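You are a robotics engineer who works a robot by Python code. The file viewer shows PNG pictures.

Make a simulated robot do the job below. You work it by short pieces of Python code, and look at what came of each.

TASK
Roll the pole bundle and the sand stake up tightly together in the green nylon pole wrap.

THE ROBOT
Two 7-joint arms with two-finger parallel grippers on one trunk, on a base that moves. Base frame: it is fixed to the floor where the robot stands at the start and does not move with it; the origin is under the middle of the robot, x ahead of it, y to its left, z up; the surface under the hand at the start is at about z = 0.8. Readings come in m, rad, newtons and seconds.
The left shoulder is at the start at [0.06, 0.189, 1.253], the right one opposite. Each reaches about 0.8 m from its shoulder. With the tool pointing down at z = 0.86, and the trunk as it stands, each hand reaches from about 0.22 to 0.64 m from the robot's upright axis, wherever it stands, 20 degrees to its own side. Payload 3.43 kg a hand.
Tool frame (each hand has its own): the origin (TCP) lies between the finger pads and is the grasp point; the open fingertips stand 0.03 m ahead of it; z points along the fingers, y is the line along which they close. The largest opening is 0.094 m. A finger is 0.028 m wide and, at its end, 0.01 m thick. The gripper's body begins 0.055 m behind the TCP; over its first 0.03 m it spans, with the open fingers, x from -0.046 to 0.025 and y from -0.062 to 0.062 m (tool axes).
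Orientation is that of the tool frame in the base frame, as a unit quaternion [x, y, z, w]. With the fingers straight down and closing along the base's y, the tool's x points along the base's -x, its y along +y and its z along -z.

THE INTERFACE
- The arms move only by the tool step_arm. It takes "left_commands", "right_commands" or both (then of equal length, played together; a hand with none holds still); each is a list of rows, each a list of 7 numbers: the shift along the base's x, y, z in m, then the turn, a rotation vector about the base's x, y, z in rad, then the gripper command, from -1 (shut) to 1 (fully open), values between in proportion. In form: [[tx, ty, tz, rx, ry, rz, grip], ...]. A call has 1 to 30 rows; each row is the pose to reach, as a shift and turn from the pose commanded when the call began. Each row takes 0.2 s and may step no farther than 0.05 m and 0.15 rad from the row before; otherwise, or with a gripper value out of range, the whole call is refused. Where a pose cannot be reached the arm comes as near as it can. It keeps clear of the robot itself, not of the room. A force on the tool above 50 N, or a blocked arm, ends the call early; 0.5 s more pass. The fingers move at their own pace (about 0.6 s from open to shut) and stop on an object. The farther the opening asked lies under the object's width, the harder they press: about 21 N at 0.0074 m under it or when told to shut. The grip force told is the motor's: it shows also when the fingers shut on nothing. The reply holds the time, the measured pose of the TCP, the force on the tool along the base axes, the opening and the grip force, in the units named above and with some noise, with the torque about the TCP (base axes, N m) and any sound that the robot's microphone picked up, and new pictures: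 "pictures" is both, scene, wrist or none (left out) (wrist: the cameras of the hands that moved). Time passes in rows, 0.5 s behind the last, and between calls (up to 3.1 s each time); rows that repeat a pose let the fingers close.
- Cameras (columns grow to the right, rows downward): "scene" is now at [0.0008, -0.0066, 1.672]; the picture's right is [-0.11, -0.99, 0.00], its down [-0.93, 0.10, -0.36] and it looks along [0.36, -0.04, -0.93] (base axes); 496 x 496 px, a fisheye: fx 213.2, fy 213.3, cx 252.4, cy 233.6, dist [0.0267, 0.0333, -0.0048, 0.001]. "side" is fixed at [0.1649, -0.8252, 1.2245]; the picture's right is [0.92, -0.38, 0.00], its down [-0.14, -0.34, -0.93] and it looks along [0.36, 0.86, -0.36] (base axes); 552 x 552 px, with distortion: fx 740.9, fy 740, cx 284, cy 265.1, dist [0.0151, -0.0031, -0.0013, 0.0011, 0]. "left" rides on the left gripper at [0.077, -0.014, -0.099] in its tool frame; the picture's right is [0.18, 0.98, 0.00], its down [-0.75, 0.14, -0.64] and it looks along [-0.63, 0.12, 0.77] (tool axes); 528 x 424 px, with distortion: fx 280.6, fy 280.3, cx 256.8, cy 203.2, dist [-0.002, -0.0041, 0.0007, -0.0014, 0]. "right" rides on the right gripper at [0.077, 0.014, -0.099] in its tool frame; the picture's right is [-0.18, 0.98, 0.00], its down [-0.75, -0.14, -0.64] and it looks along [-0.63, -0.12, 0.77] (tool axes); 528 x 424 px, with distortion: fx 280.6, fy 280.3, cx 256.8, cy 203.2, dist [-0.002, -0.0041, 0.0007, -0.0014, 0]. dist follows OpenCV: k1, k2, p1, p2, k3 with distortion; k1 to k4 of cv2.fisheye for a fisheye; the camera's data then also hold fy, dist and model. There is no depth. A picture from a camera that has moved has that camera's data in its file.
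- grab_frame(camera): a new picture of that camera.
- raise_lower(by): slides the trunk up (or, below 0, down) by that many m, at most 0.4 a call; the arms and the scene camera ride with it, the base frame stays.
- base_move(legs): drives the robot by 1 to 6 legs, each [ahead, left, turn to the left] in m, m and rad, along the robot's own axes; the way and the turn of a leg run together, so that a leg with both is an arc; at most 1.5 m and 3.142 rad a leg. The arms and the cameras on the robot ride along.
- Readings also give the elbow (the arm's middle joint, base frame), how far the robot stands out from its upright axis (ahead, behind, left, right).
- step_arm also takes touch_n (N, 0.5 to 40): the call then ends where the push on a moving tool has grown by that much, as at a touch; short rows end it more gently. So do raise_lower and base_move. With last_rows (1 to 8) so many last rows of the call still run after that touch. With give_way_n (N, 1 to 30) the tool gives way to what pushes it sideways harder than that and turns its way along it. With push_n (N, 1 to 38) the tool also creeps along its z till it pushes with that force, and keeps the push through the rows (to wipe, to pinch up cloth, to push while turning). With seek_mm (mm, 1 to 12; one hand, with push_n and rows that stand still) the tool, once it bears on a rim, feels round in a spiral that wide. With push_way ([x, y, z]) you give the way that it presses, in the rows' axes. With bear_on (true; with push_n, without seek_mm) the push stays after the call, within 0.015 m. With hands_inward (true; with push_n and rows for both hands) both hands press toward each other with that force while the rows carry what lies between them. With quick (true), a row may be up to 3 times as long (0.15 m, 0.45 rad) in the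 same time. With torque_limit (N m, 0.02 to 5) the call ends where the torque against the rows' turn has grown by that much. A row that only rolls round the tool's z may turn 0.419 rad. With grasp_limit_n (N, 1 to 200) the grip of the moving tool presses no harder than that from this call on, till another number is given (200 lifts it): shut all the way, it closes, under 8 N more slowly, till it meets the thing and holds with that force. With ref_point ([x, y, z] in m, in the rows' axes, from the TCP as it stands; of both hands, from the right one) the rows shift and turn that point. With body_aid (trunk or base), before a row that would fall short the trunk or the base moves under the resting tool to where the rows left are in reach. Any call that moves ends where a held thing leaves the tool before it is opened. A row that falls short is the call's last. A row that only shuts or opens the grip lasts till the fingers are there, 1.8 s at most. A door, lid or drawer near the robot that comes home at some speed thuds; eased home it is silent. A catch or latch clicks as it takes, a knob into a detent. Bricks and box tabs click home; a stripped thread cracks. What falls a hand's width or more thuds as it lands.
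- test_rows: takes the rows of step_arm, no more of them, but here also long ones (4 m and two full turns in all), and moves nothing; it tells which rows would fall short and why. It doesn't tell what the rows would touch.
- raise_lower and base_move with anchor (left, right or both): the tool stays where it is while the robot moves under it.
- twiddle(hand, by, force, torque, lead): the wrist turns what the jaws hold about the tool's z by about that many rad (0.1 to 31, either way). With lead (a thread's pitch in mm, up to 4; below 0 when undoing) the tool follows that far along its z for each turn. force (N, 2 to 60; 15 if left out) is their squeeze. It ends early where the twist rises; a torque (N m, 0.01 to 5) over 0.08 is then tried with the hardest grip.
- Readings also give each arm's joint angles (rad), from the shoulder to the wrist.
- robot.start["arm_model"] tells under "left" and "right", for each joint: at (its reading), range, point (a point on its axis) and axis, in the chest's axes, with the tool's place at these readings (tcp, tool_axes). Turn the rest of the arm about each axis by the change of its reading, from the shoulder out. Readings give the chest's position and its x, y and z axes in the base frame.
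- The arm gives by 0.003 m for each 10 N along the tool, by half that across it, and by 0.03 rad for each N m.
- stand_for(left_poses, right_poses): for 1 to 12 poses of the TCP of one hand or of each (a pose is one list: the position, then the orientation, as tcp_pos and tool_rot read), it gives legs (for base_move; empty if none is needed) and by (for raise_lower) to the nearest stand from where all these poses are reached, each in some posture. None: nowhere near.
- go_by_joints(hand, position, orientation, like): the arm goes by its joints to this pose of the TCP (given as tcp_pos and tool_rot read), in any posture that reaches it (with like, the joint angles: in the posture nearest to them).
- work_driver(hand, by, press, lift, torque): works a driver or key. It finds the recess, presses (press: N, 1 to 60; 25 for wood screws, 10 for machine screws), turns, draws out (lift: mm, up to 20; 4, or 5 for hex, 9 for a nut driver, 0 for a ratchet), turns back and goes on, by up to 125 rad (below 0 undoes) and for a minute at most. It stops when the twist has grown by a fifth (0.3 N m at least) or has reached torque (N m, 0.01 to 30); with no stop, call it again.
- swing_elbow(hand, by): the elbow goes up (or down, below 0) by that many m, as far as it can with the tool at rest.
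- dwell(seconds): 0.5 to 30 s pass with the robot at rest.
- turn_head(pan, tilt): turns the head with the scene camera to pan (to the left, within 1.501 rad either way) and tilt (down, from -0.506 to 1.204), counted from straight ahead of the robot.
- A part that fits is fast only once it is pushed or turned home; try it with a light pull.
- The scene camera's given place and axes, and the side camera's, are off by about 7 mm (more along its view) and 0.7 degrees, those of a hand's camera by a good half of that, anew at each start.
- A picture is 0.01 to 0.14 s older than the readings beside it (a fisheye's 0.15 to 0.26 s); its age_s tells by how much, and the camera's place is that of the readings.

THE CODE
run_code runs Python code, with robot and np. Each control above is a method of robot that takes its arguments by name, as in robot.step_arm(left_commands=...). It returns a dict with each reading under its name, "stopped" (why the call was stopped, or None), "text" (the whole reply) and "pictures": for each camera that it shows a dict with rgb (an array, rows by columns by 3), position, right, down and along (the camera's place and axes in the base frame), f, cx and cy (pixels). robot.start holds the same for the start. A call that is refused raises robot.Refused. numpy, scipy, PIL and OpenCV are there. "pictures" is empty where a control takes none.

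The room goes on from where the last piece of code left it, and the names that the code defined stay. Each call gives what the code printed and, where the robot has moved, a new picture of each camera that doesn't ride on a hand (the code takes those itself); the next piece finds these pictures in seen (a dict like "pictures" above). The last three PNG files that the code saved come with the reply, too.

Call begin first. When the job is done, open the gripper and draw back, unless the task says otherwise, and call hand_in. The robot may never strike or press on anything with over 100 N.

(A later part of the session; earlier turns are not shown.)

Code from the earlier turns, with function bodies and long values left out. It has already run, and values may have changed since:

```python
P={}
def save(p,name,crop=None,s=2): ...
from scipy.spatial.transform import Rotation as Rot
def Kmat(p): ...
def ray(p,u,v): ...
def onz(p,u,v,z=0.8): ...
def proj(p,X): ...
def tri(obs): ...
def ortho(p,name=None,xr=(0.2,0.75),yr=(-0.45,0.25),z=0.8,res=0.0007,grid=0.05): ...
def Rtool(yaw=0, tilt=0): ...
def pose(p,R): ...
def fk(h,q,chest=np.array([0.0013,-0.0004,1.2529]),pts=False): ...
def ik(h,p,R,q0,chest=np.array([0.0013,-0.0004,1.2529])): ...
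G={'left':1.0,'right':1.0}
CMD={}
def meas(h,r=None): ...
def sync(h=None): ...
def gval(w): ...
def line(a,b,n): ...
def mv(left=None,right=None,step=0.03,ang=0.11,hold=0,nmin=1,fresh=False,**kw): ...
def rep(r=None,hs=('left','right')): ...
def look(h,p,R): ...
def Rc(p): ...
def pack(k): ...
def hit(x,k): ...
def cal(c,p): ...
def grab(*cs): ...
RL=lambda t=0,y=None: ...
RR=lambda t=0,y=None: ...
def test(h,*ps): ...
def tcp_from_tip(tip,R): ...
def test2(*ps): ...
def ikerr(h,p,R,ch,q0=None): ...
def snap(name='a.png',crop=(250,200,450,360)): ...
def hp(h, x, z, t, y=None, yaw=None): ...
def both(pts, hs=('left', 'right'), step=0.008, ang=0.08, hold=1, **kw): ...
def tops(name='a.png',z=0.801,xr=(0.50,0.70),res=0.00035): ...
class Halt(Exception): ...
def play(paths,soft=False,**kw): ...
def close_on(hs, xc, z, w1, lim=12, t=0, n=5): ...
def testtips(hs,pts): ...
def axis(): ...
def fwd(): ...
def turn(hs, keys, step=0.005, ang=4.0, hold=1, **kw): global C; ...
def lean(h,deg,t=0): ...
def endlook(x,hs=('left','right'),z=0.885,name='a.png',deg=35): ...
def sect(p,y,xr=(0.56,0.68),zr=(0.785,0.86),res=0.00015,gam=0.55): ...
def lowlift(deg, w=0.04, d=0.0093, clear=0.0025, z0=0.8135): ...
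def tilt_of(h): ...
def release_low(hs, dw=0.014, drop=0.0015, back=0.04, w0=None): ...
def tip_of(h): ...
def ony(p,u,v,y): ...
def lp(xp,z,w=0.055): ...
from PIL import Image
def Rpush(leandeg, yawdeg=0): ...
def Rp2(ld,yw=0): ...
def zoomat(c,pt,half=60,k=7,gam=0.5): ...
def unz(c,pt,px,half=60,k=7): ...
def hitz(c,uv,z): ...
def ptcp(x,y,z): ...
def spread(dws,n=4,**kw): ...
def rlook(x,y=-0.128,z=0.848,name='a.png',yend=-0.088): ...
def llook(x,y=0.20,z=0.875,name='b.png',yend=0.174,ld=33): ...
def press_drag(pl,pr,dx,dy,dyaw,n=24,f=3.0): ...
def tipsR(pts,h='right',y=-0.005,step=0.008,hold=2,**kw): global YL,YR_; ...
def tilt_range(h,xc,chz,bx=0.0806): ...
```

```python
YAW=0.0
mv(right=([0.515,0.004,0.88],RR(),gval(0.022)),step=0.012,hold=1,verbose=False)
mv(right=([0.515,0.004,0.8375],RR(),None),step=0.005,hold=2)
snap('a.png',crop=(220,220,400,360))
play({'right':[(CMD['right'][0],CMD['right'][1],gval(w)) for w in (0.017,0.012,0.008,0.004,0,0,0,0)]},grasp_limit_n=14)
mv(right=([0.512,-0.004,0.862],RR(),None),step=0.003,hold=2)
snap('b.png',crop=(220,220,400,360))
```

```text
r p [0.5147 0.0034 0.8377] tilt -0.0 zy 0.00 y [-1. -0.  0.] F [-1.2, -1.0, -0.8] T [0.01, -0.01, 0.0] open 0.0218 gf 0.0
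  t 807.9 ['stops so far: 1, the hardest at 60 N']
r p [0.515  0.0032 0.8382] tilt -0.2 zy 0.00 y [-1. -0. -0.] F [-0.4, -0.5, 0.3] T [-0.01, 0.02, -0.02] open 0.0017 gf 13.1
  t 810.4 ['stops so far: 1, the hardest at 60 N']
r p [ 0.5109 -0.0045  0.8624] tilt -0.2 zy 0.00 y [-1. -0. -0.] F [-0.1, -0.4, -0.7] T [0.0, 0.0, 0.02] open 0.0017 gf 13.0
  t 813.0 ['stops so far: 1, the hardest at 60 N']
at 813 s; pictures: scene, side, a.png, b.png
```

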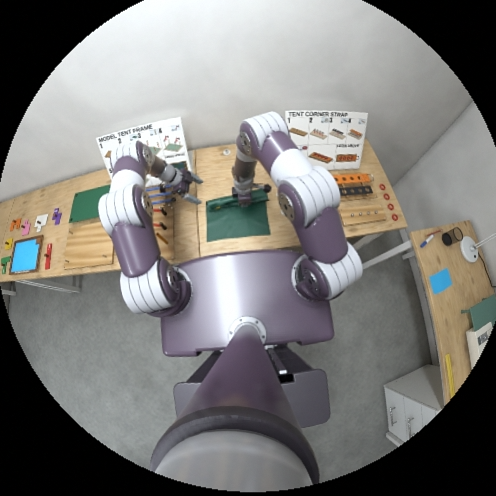

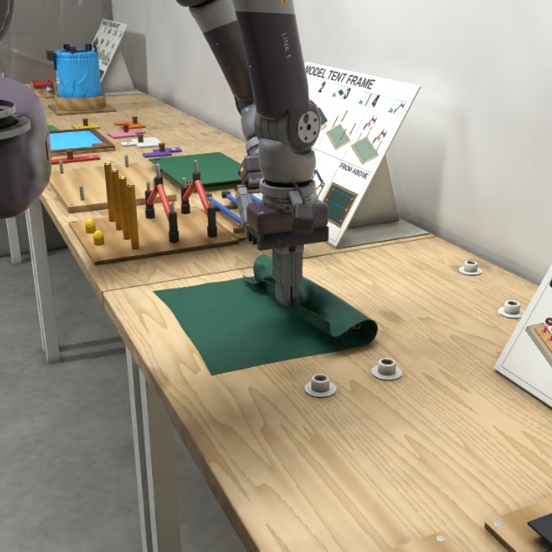

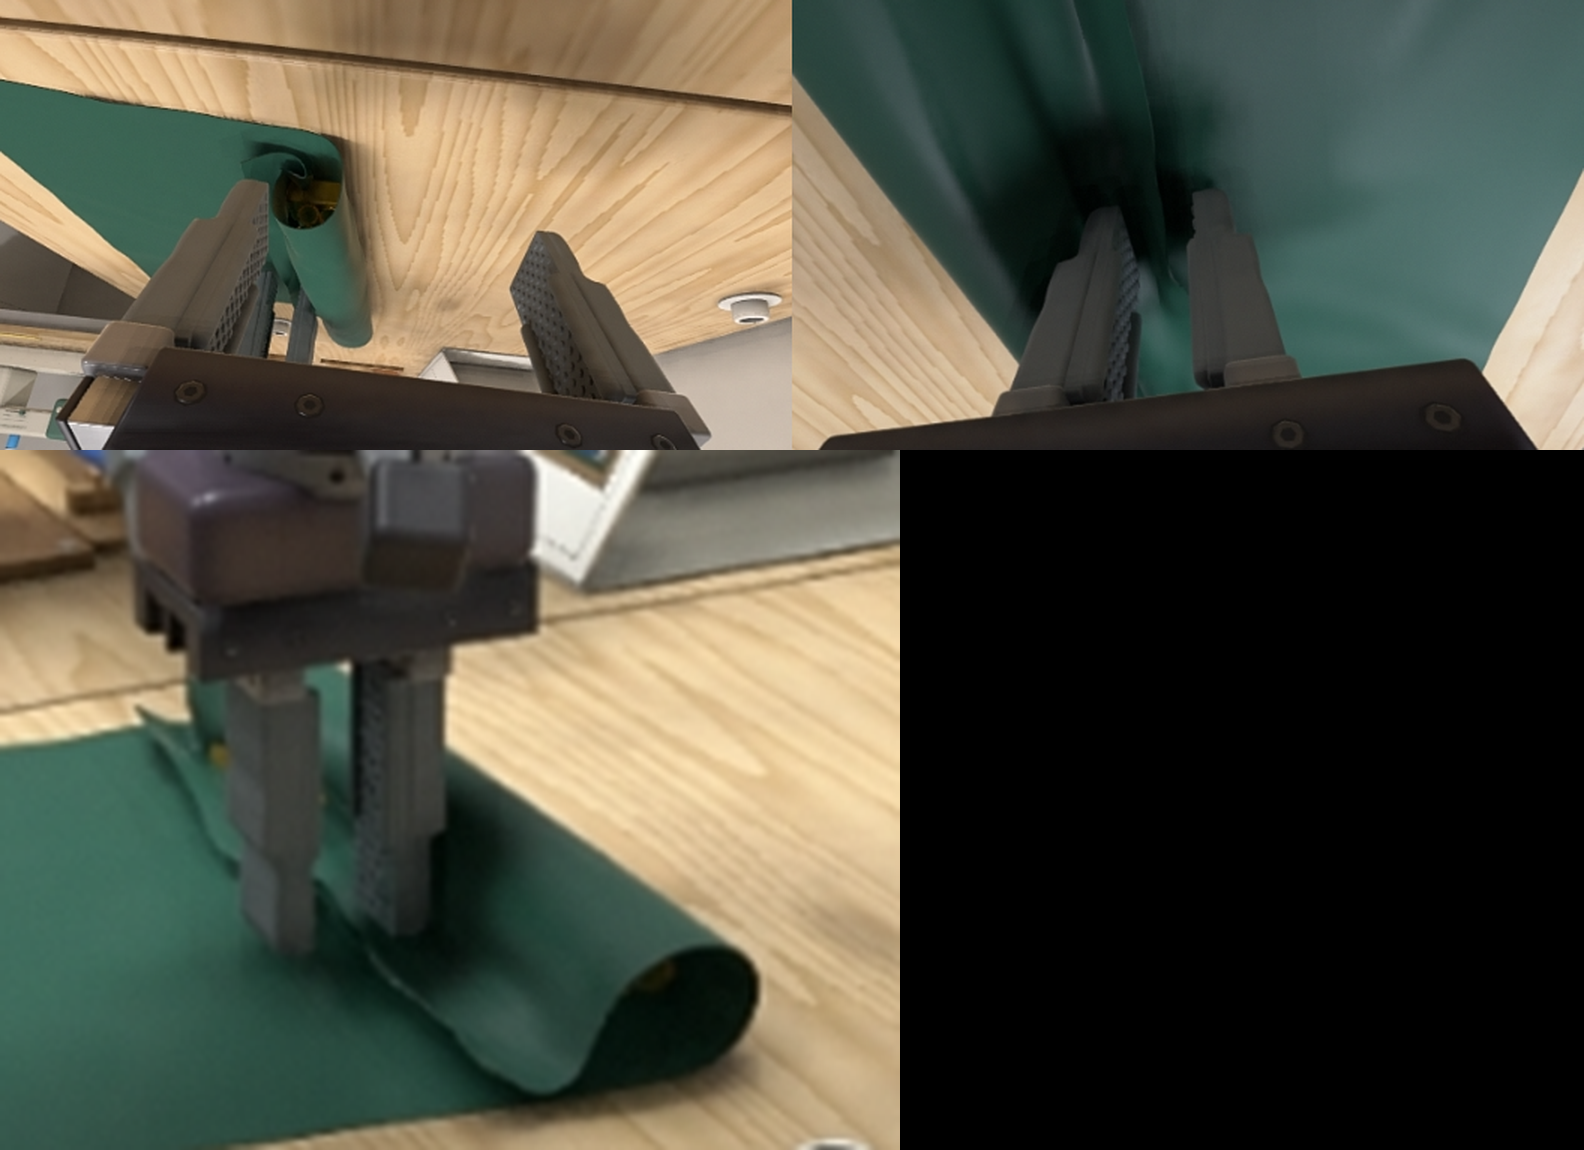

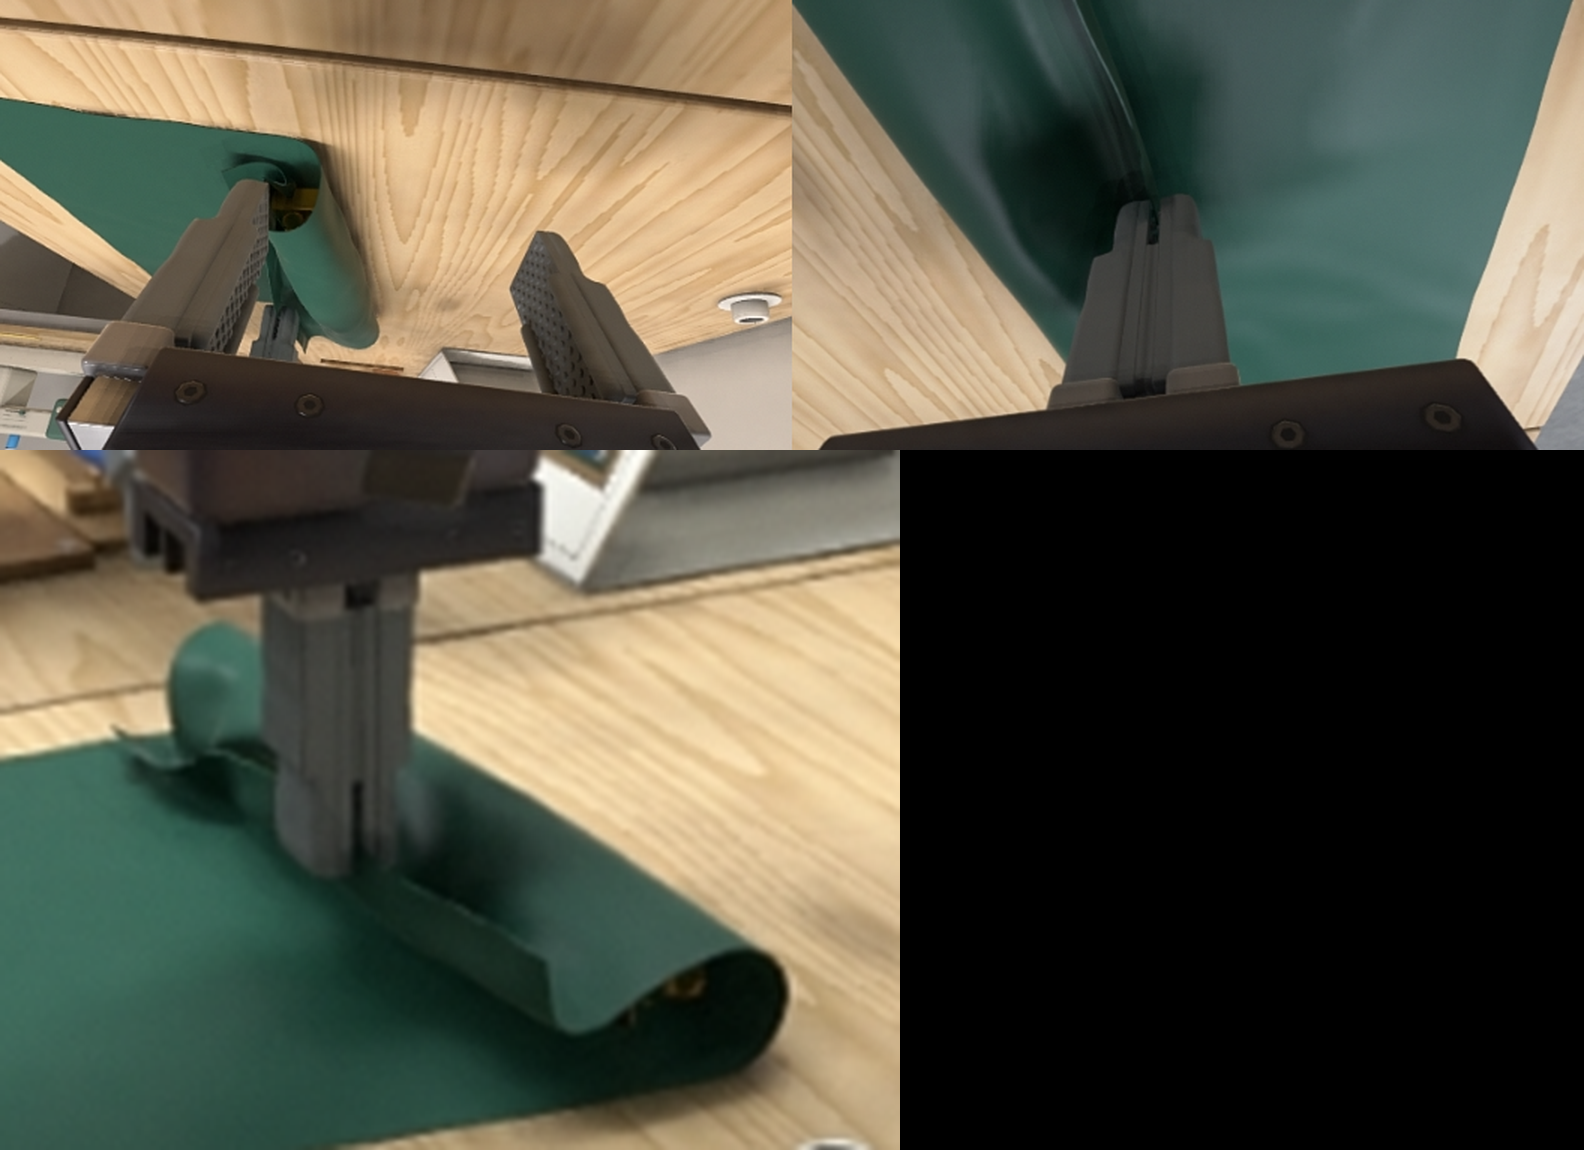

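```python
mv(left=([0.585,0.19,0.915],None,1),step=0.012,verbose=False)
mv(left=([0.56,0.17,0.915],Rot.from_rotvec([np.radians(-22),0,0])*RL(0,0),1),step=0.012,ang=0.05,hold=1,verbose=False)
mv(right=([0.518,0.002,0.89],RR(),None),step=0.003,hold=2,touch_n=5)
grab('left','right','side')
Image.fromarray(np.hstack([zoomat('left',[0.54,0.13,0.82],half=70,k=6),zoomat('side',[0.545,0.03,0.82],half=70,k=6,gam=0.7)])).save('a.png')
```

```text
r p [0.5185 0.0016 0.8905] tilt -0.2 zy 0.00 y [-1. -0. -0.] F [0.7, -0.3, -0.1] T [-0.02, 0.0, -0.01] open 0.0017 gf 12.5
  t 818.2 ['stops so far: 1, the hardest at 60 N']
at 818 s; pictures: scene, side, a.png
```

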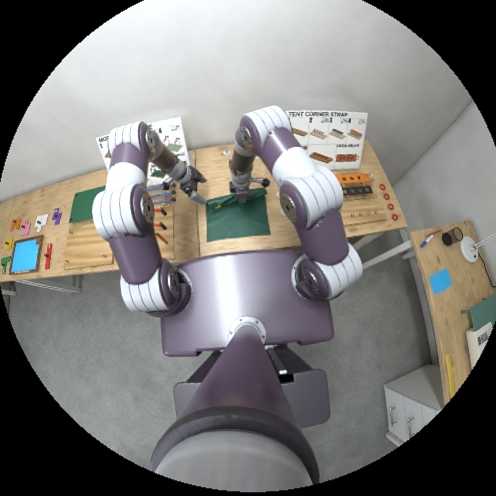

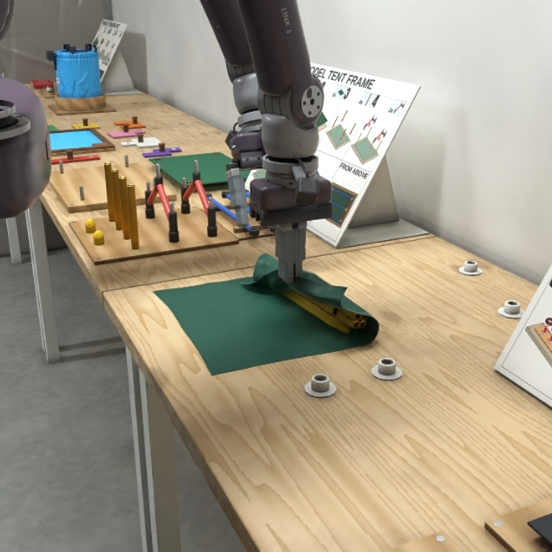

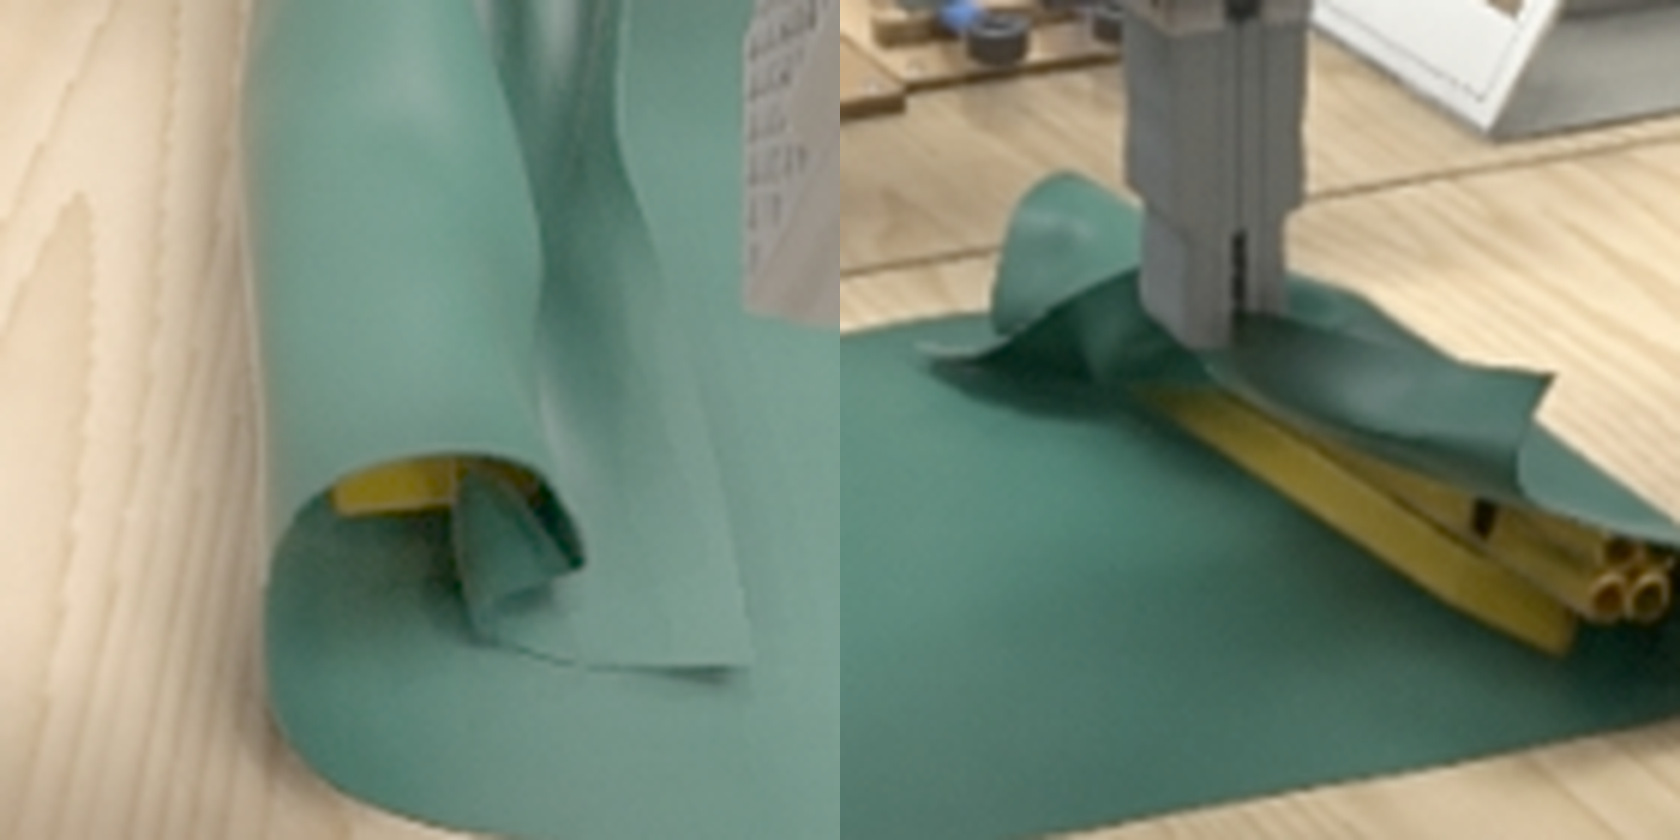

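```python
mv(right=([0.525,0.012,0.915],RR(),None),step=0.0025,hold=2,touch_n=3)
grab('left','right','side')
Image.fromarray(np.hstack([zoomat('left',[0.54,0.13,0.82],half=70,k=6),zoomat('side',[0.545,0.03,0.83],half=70,k=6,gam=0.7)])).save('a.png')
```

```text
r p [0.5257 0.0122 0.9139] tilt -0.2 zy 0.00 y [-1. -0. -0.] F [0.5, 0.8, -1.3] T [0.0, 0.02, 0.01] open 0.0017 gf 12.3
  t 821.2 ['stops so far: 1, the hardest at 60 N']
at 823 s; pictures: scene, side, a.png
```

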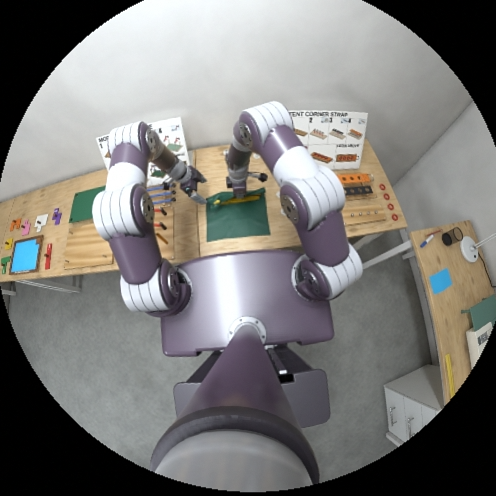

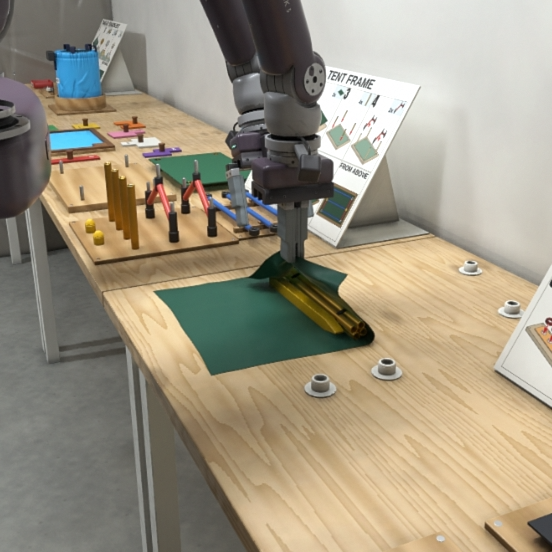

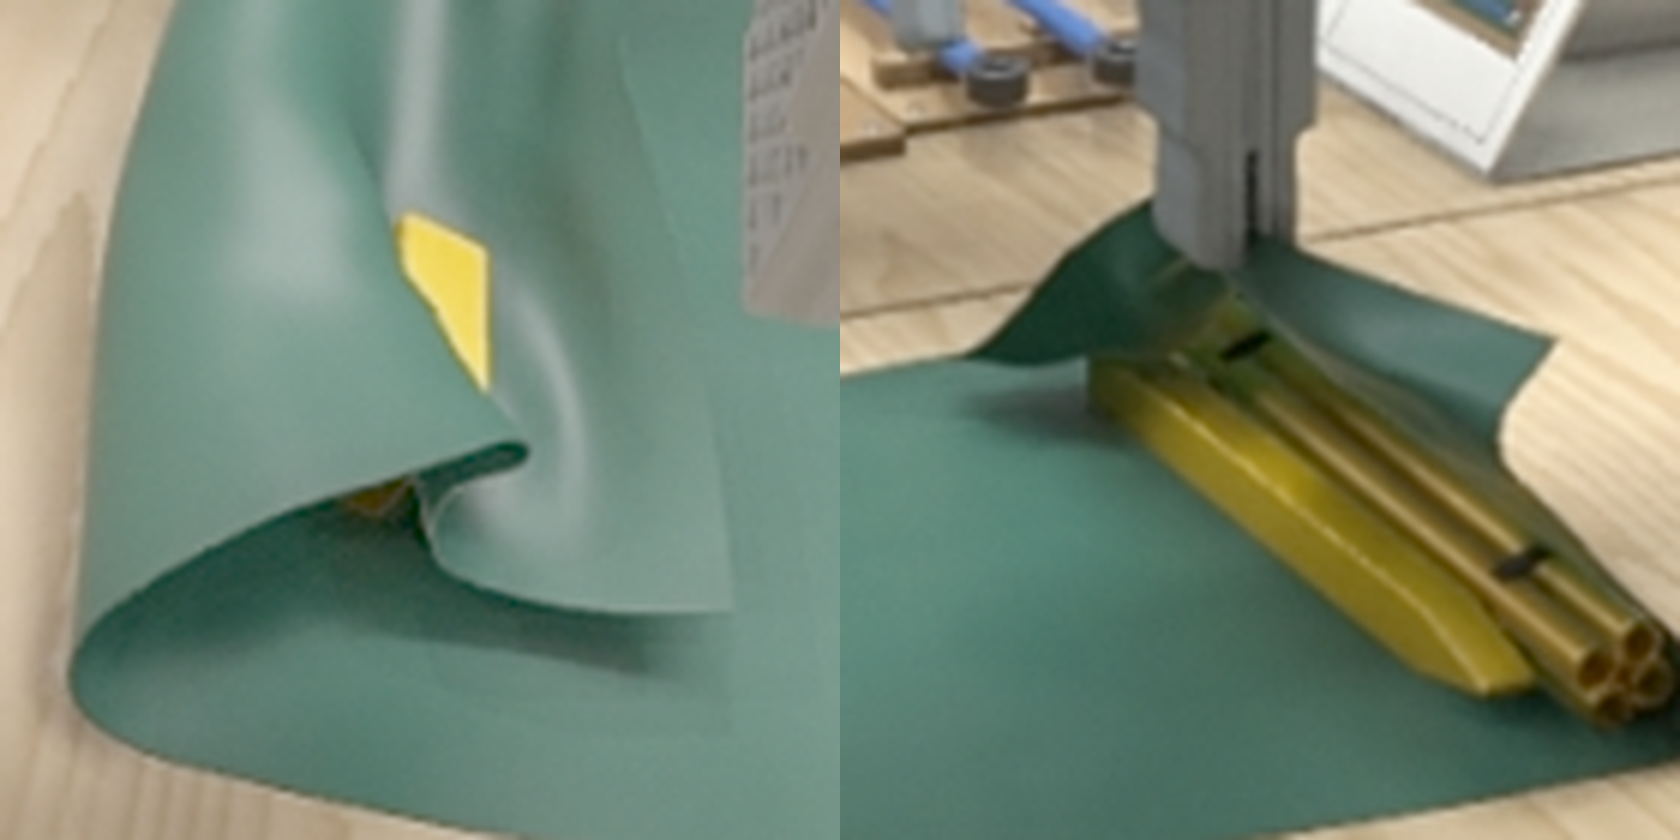

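```python
mv(right=([0.555,0.010,0.922],RR(),None),step=0.0025,hold=2,touch_n=3)
grab('left','right','side')
Image.fromarray(np.hstack([zoomat('left',[0.54,0.13,0.82],half=70,k=6),zoomat('side',[0.545,0.03,0.83],half=70,k=6,gam=0.7)])).save('a.png')
```

```text
r p [0.5549 0.0088 0.9221] tilt -0.2 zy 0.00 y [-1. -0. -0.] F [-0.4, 0.7, -0.3] T [-0.02, 0.0, -0.01] open 0.0017 gf 12.4
  t 825.8 ['stops so far: 1, the hardest at 60 N']
at 826 s; pictures: scene, side, a.png
```

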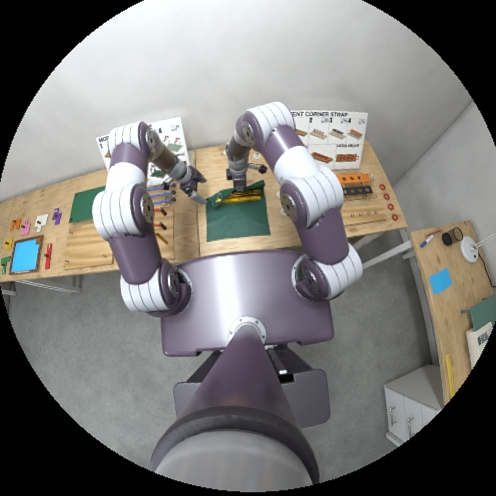

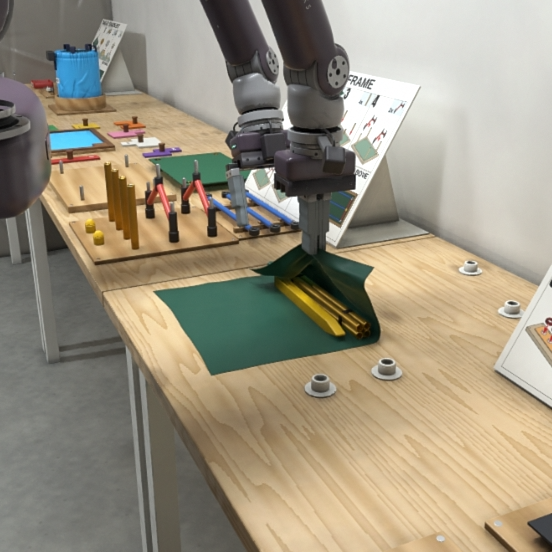

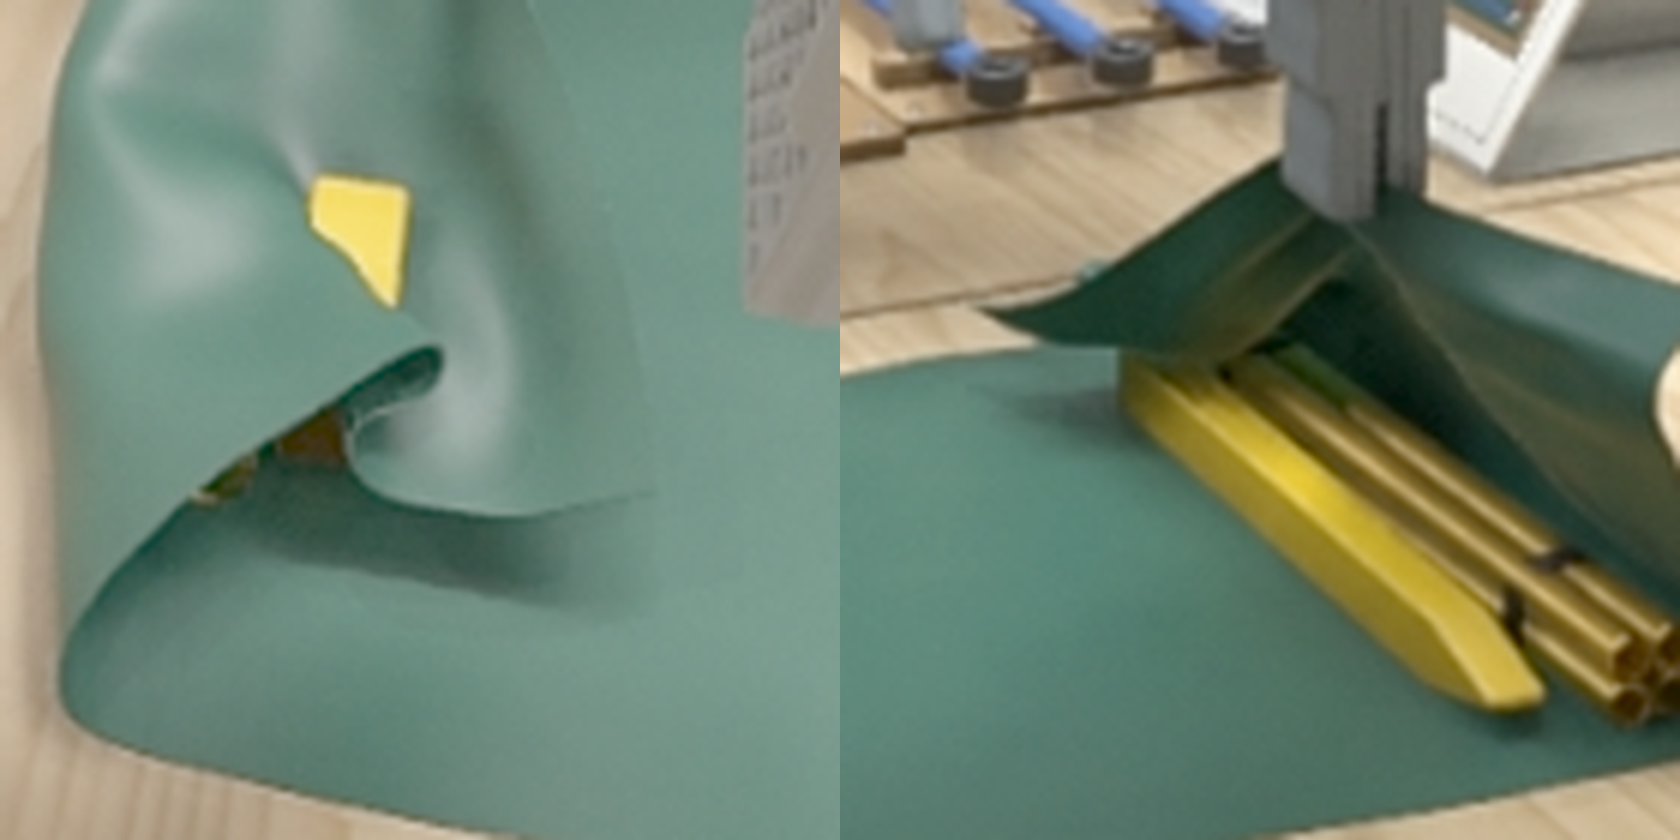

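```python
YAW=0.0; YL=0.085
mv(left=([0.53,0.16,0.93],RL(),gval(0.0)),step=0.012,ang=0.05,verbose=False)
mv(left=([0.47,0.13,0.93],RL(),None),step=0.012,verbose=False)
testtips(('left',),[(0.48,0.86,-20),(0.49,0.85,-40),(0.535,0.822,-40)])
both([(0.485,0.865,-40,None)],hs=('left',),step=0.006,ang=0.03,hold=2)
snap('a.png',crop=(200,190,420,360))
Image.fromarray(ortho(P['left'],xr=(0.49,0.61),yr=(-0.12,0.18),res=0.0002,grid=0.01,z=0.818)).save('b.png')
```

```text
every row is in reach
l p [0.4659 0.0839 0.8885] tilt -40.1 zy 0.00 y [ 0.76 -0.    0.64] F [0.2, 0.6, -0.2] T [-0.02, 0.03, 0.04] open 0.0004 gf 11.9
  t 835.3 ['stops so far: 1, the hardest at 60 N']
at 835 s; pictures: scene, side, a.png, b.png
```

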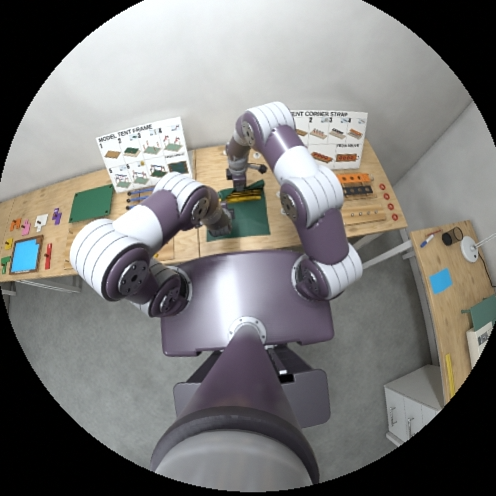

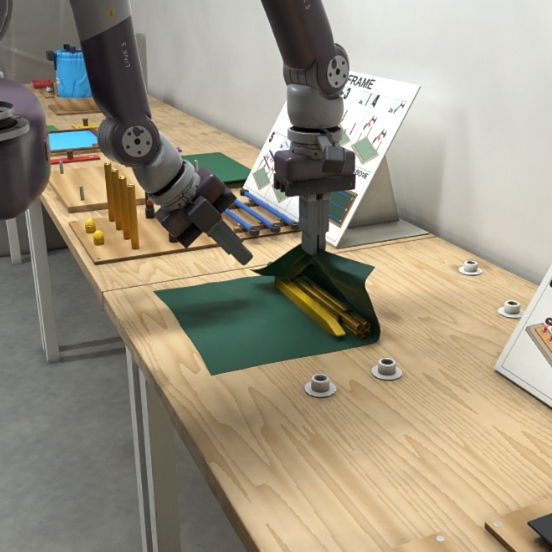

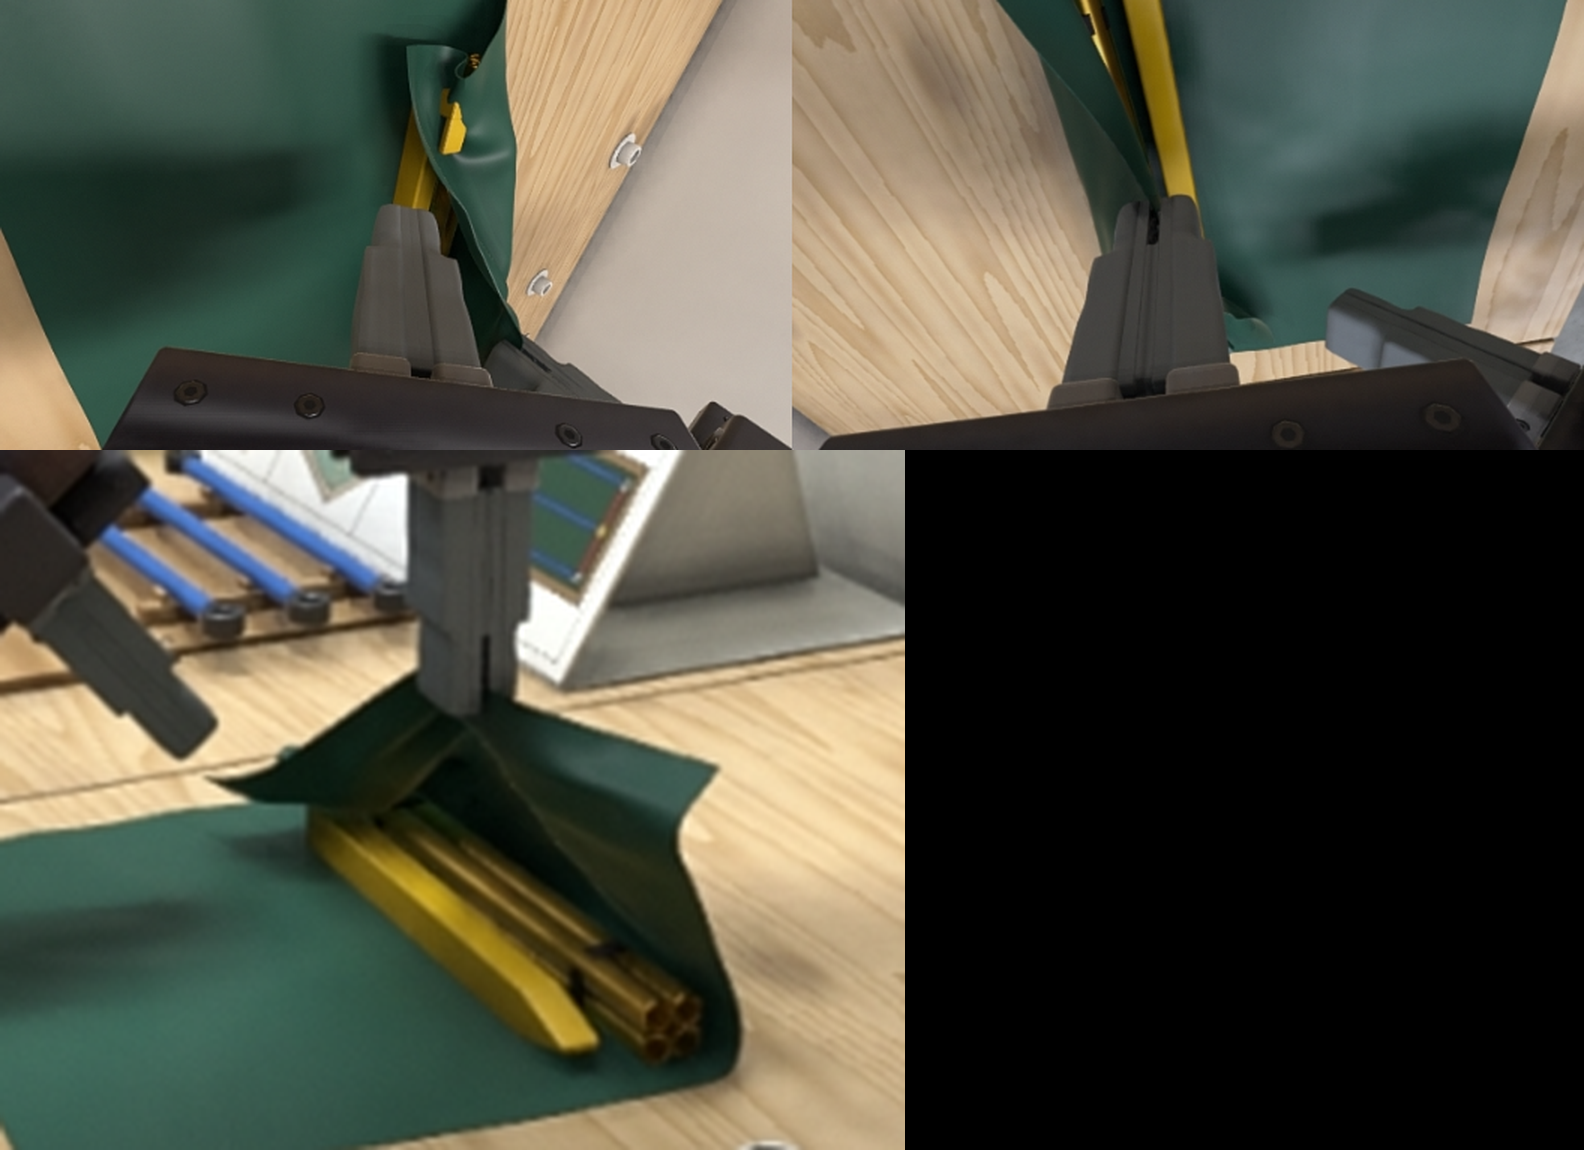

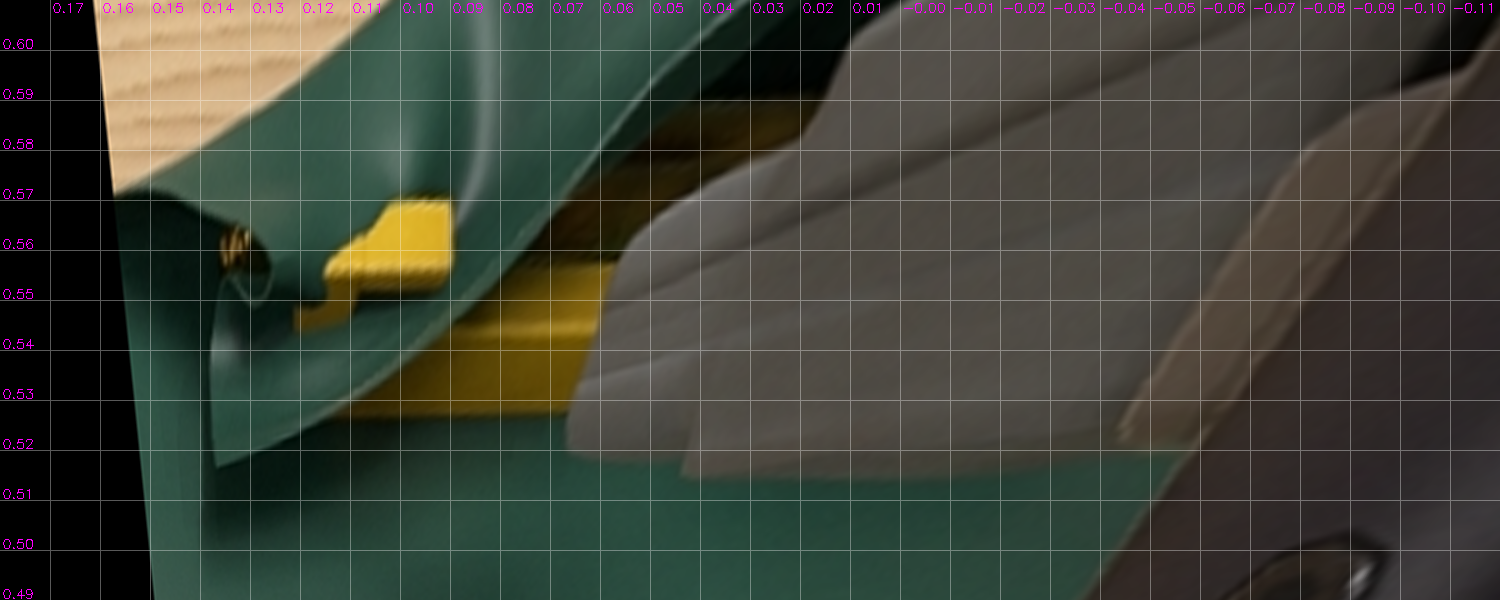

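```python
YL=0.05
both([(0.50,0.85,-40,None)],hs=('left',),step=0.008,hold=0,verbose=False)
both([(0.545,0.834,-40,None),(0.556,0.832,-40,None)],hs=('left',),step=0.004,hold=1,touch_n=3,verbose=False)
both([(0.556,0.819,-40,None)],hs=('left',),step=0.0012,hold=0,touch_n=2); sync('left'); print(tip_of('left'))
snap('a.png',crop=(200,190,420,360))
```

```text
!! ended early/off 0.0056
l p [0.5382 0.0497 0.8474] tilt -40.1 zy 0.00 y [ 0.76 -0.    0.64] F [0.0, -0.5, -0.2] T [0.02, 0.0, -0.02] open 0.0004 gf 12.0
  t 842.7 ['stops so far: 1, the hardest at 60 N', "stopped in row 9 (left hand): the force on the tool changed by as much as was asked; the commanded pose now lies on the row's line, as far along as the tool got"]
(np.float64(0.5575227970669528), np.float64(0.8244516041225741))
at 843 s; pictures: scene, side, a.png
```

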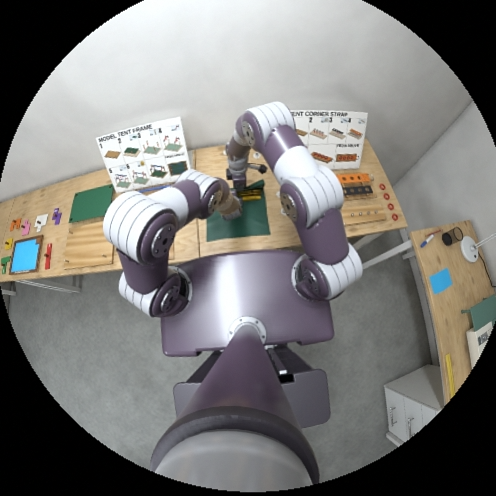

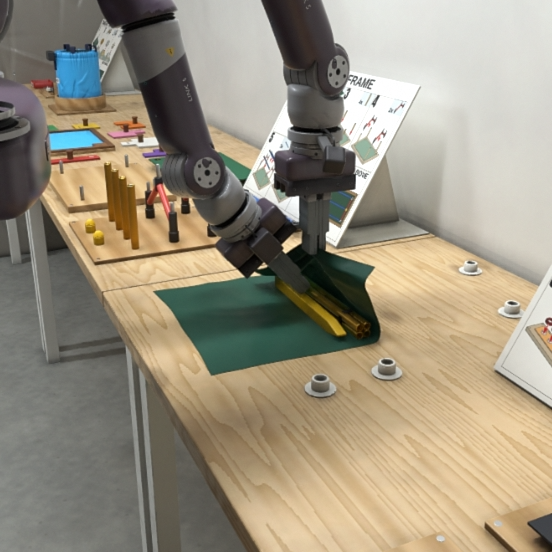

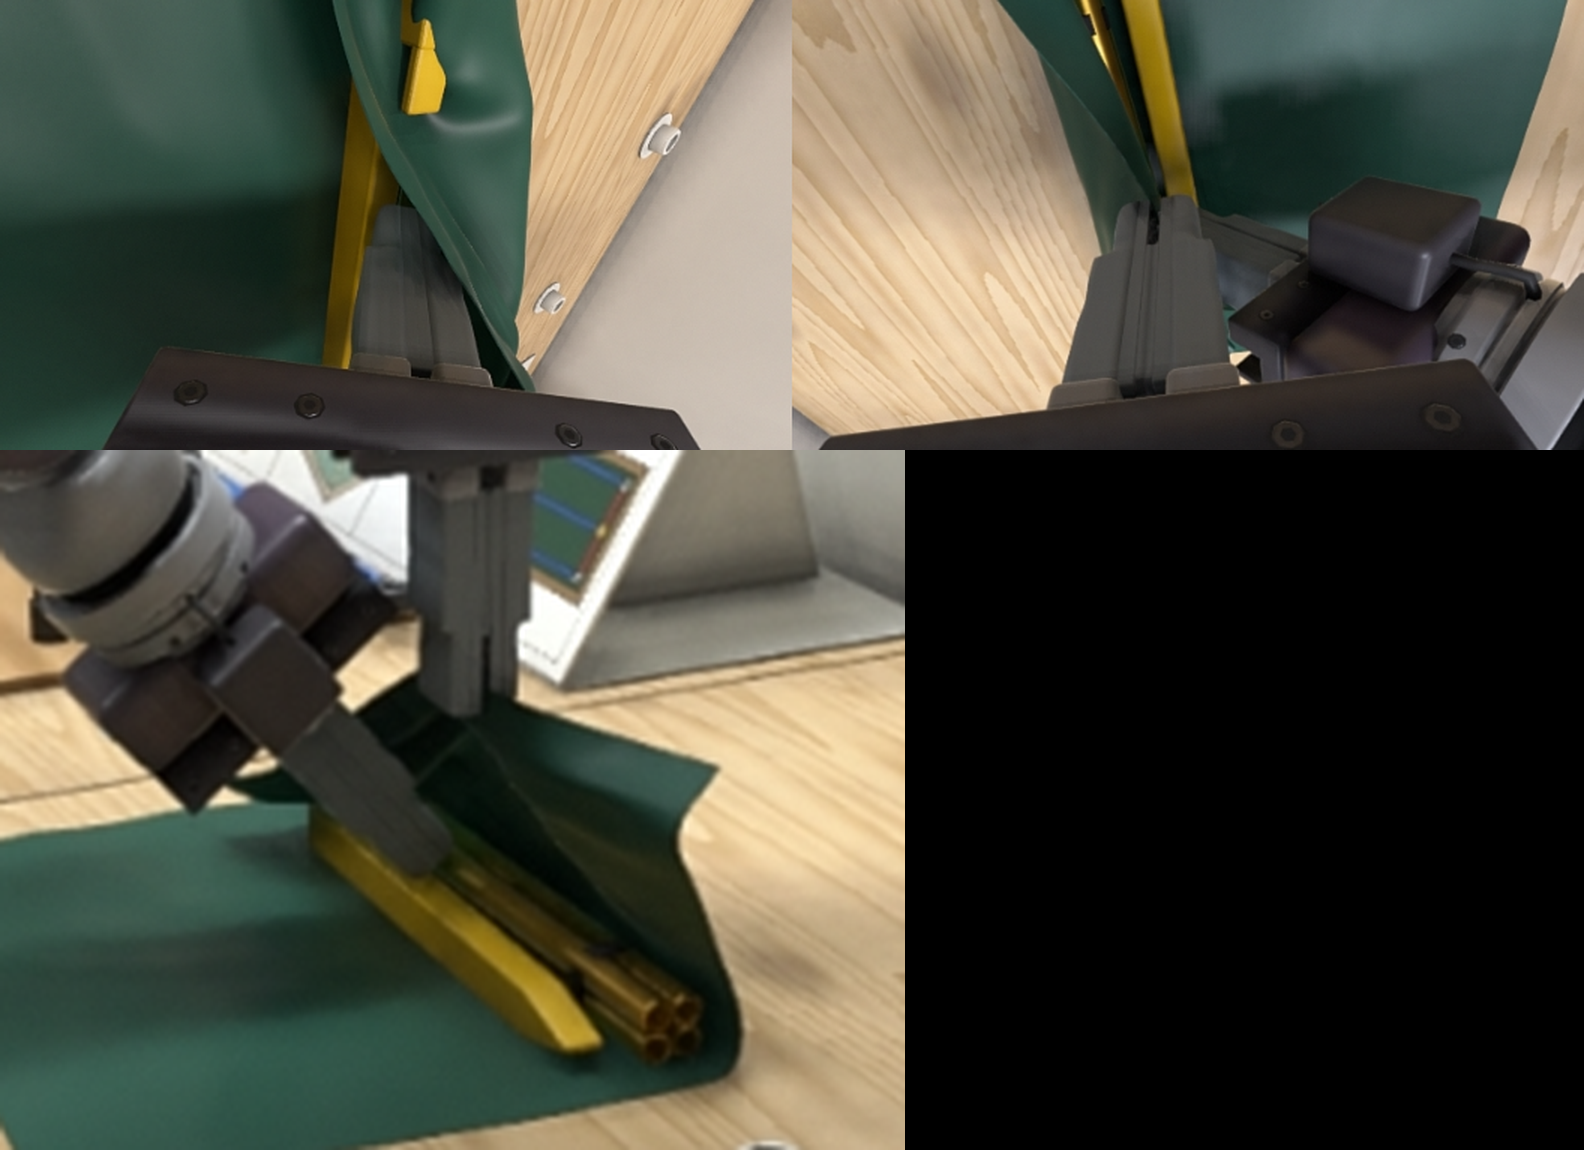

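```python
play({'left':[(CMD['left'][0],CMD['left'][1],G['left'])]*6},push_n=4,push_way=[0,0,-1],bear_on=True)
def hk(name):
    grab('left','side')
    Image.fromarray(np.hstack([np.array(Image.fromarray(P['left']['rgb'][:180,190:370]).resize((840,840),Image.LANCZOS)),zoomat('side',[0.56,0.03,0.83],half=70,k=6,gam=0.7)])).save(name)
mv(right=([0.585,0.002,0.902],RR(),None),step=0.003,hold=1,touch_n=3); hk('a.png')
mv(right=([0.592,-0.012,0.897],RR(),None),step=0.002,hold=2,touch_n=3); hk('b.png')
```

```text
l p [0.5382 0.0495 0.8472] tilt -40.3 zy 0.00 y [ 0.76 -0.    0.65] F [0.3, 0.4, 2.1] T [0.0, -0.08, 0.01] open 0.0004 gf 12.0
  t 844.1 ['stops so far: 1, the hardest at 60 N']
r p [0.5848 0.0016 0.9032] tilt -0.2 zy 0.00 y [-1. -0. -0.] F [1.0, 1.1, 0.3] T [-0.03, -0.04, 0.02] open 0.0017 gf 12.9
  t 847.3 ['stops so far: 1, the hardest at 60 N']
r p [ 0.5898 -0.0126  0.8963] tilt -0.1 zy 0.00 y [-1. -0. -0.] F [-1.8, 1.9, -1.7] T [-0.01, 0.0, 0.01] open 0.0017 gf 12.3
  t 849.7 ['stops so far: 1, the hardest at 60 N']
at 850 s; pictures: scene, side, a.png, b.png
```

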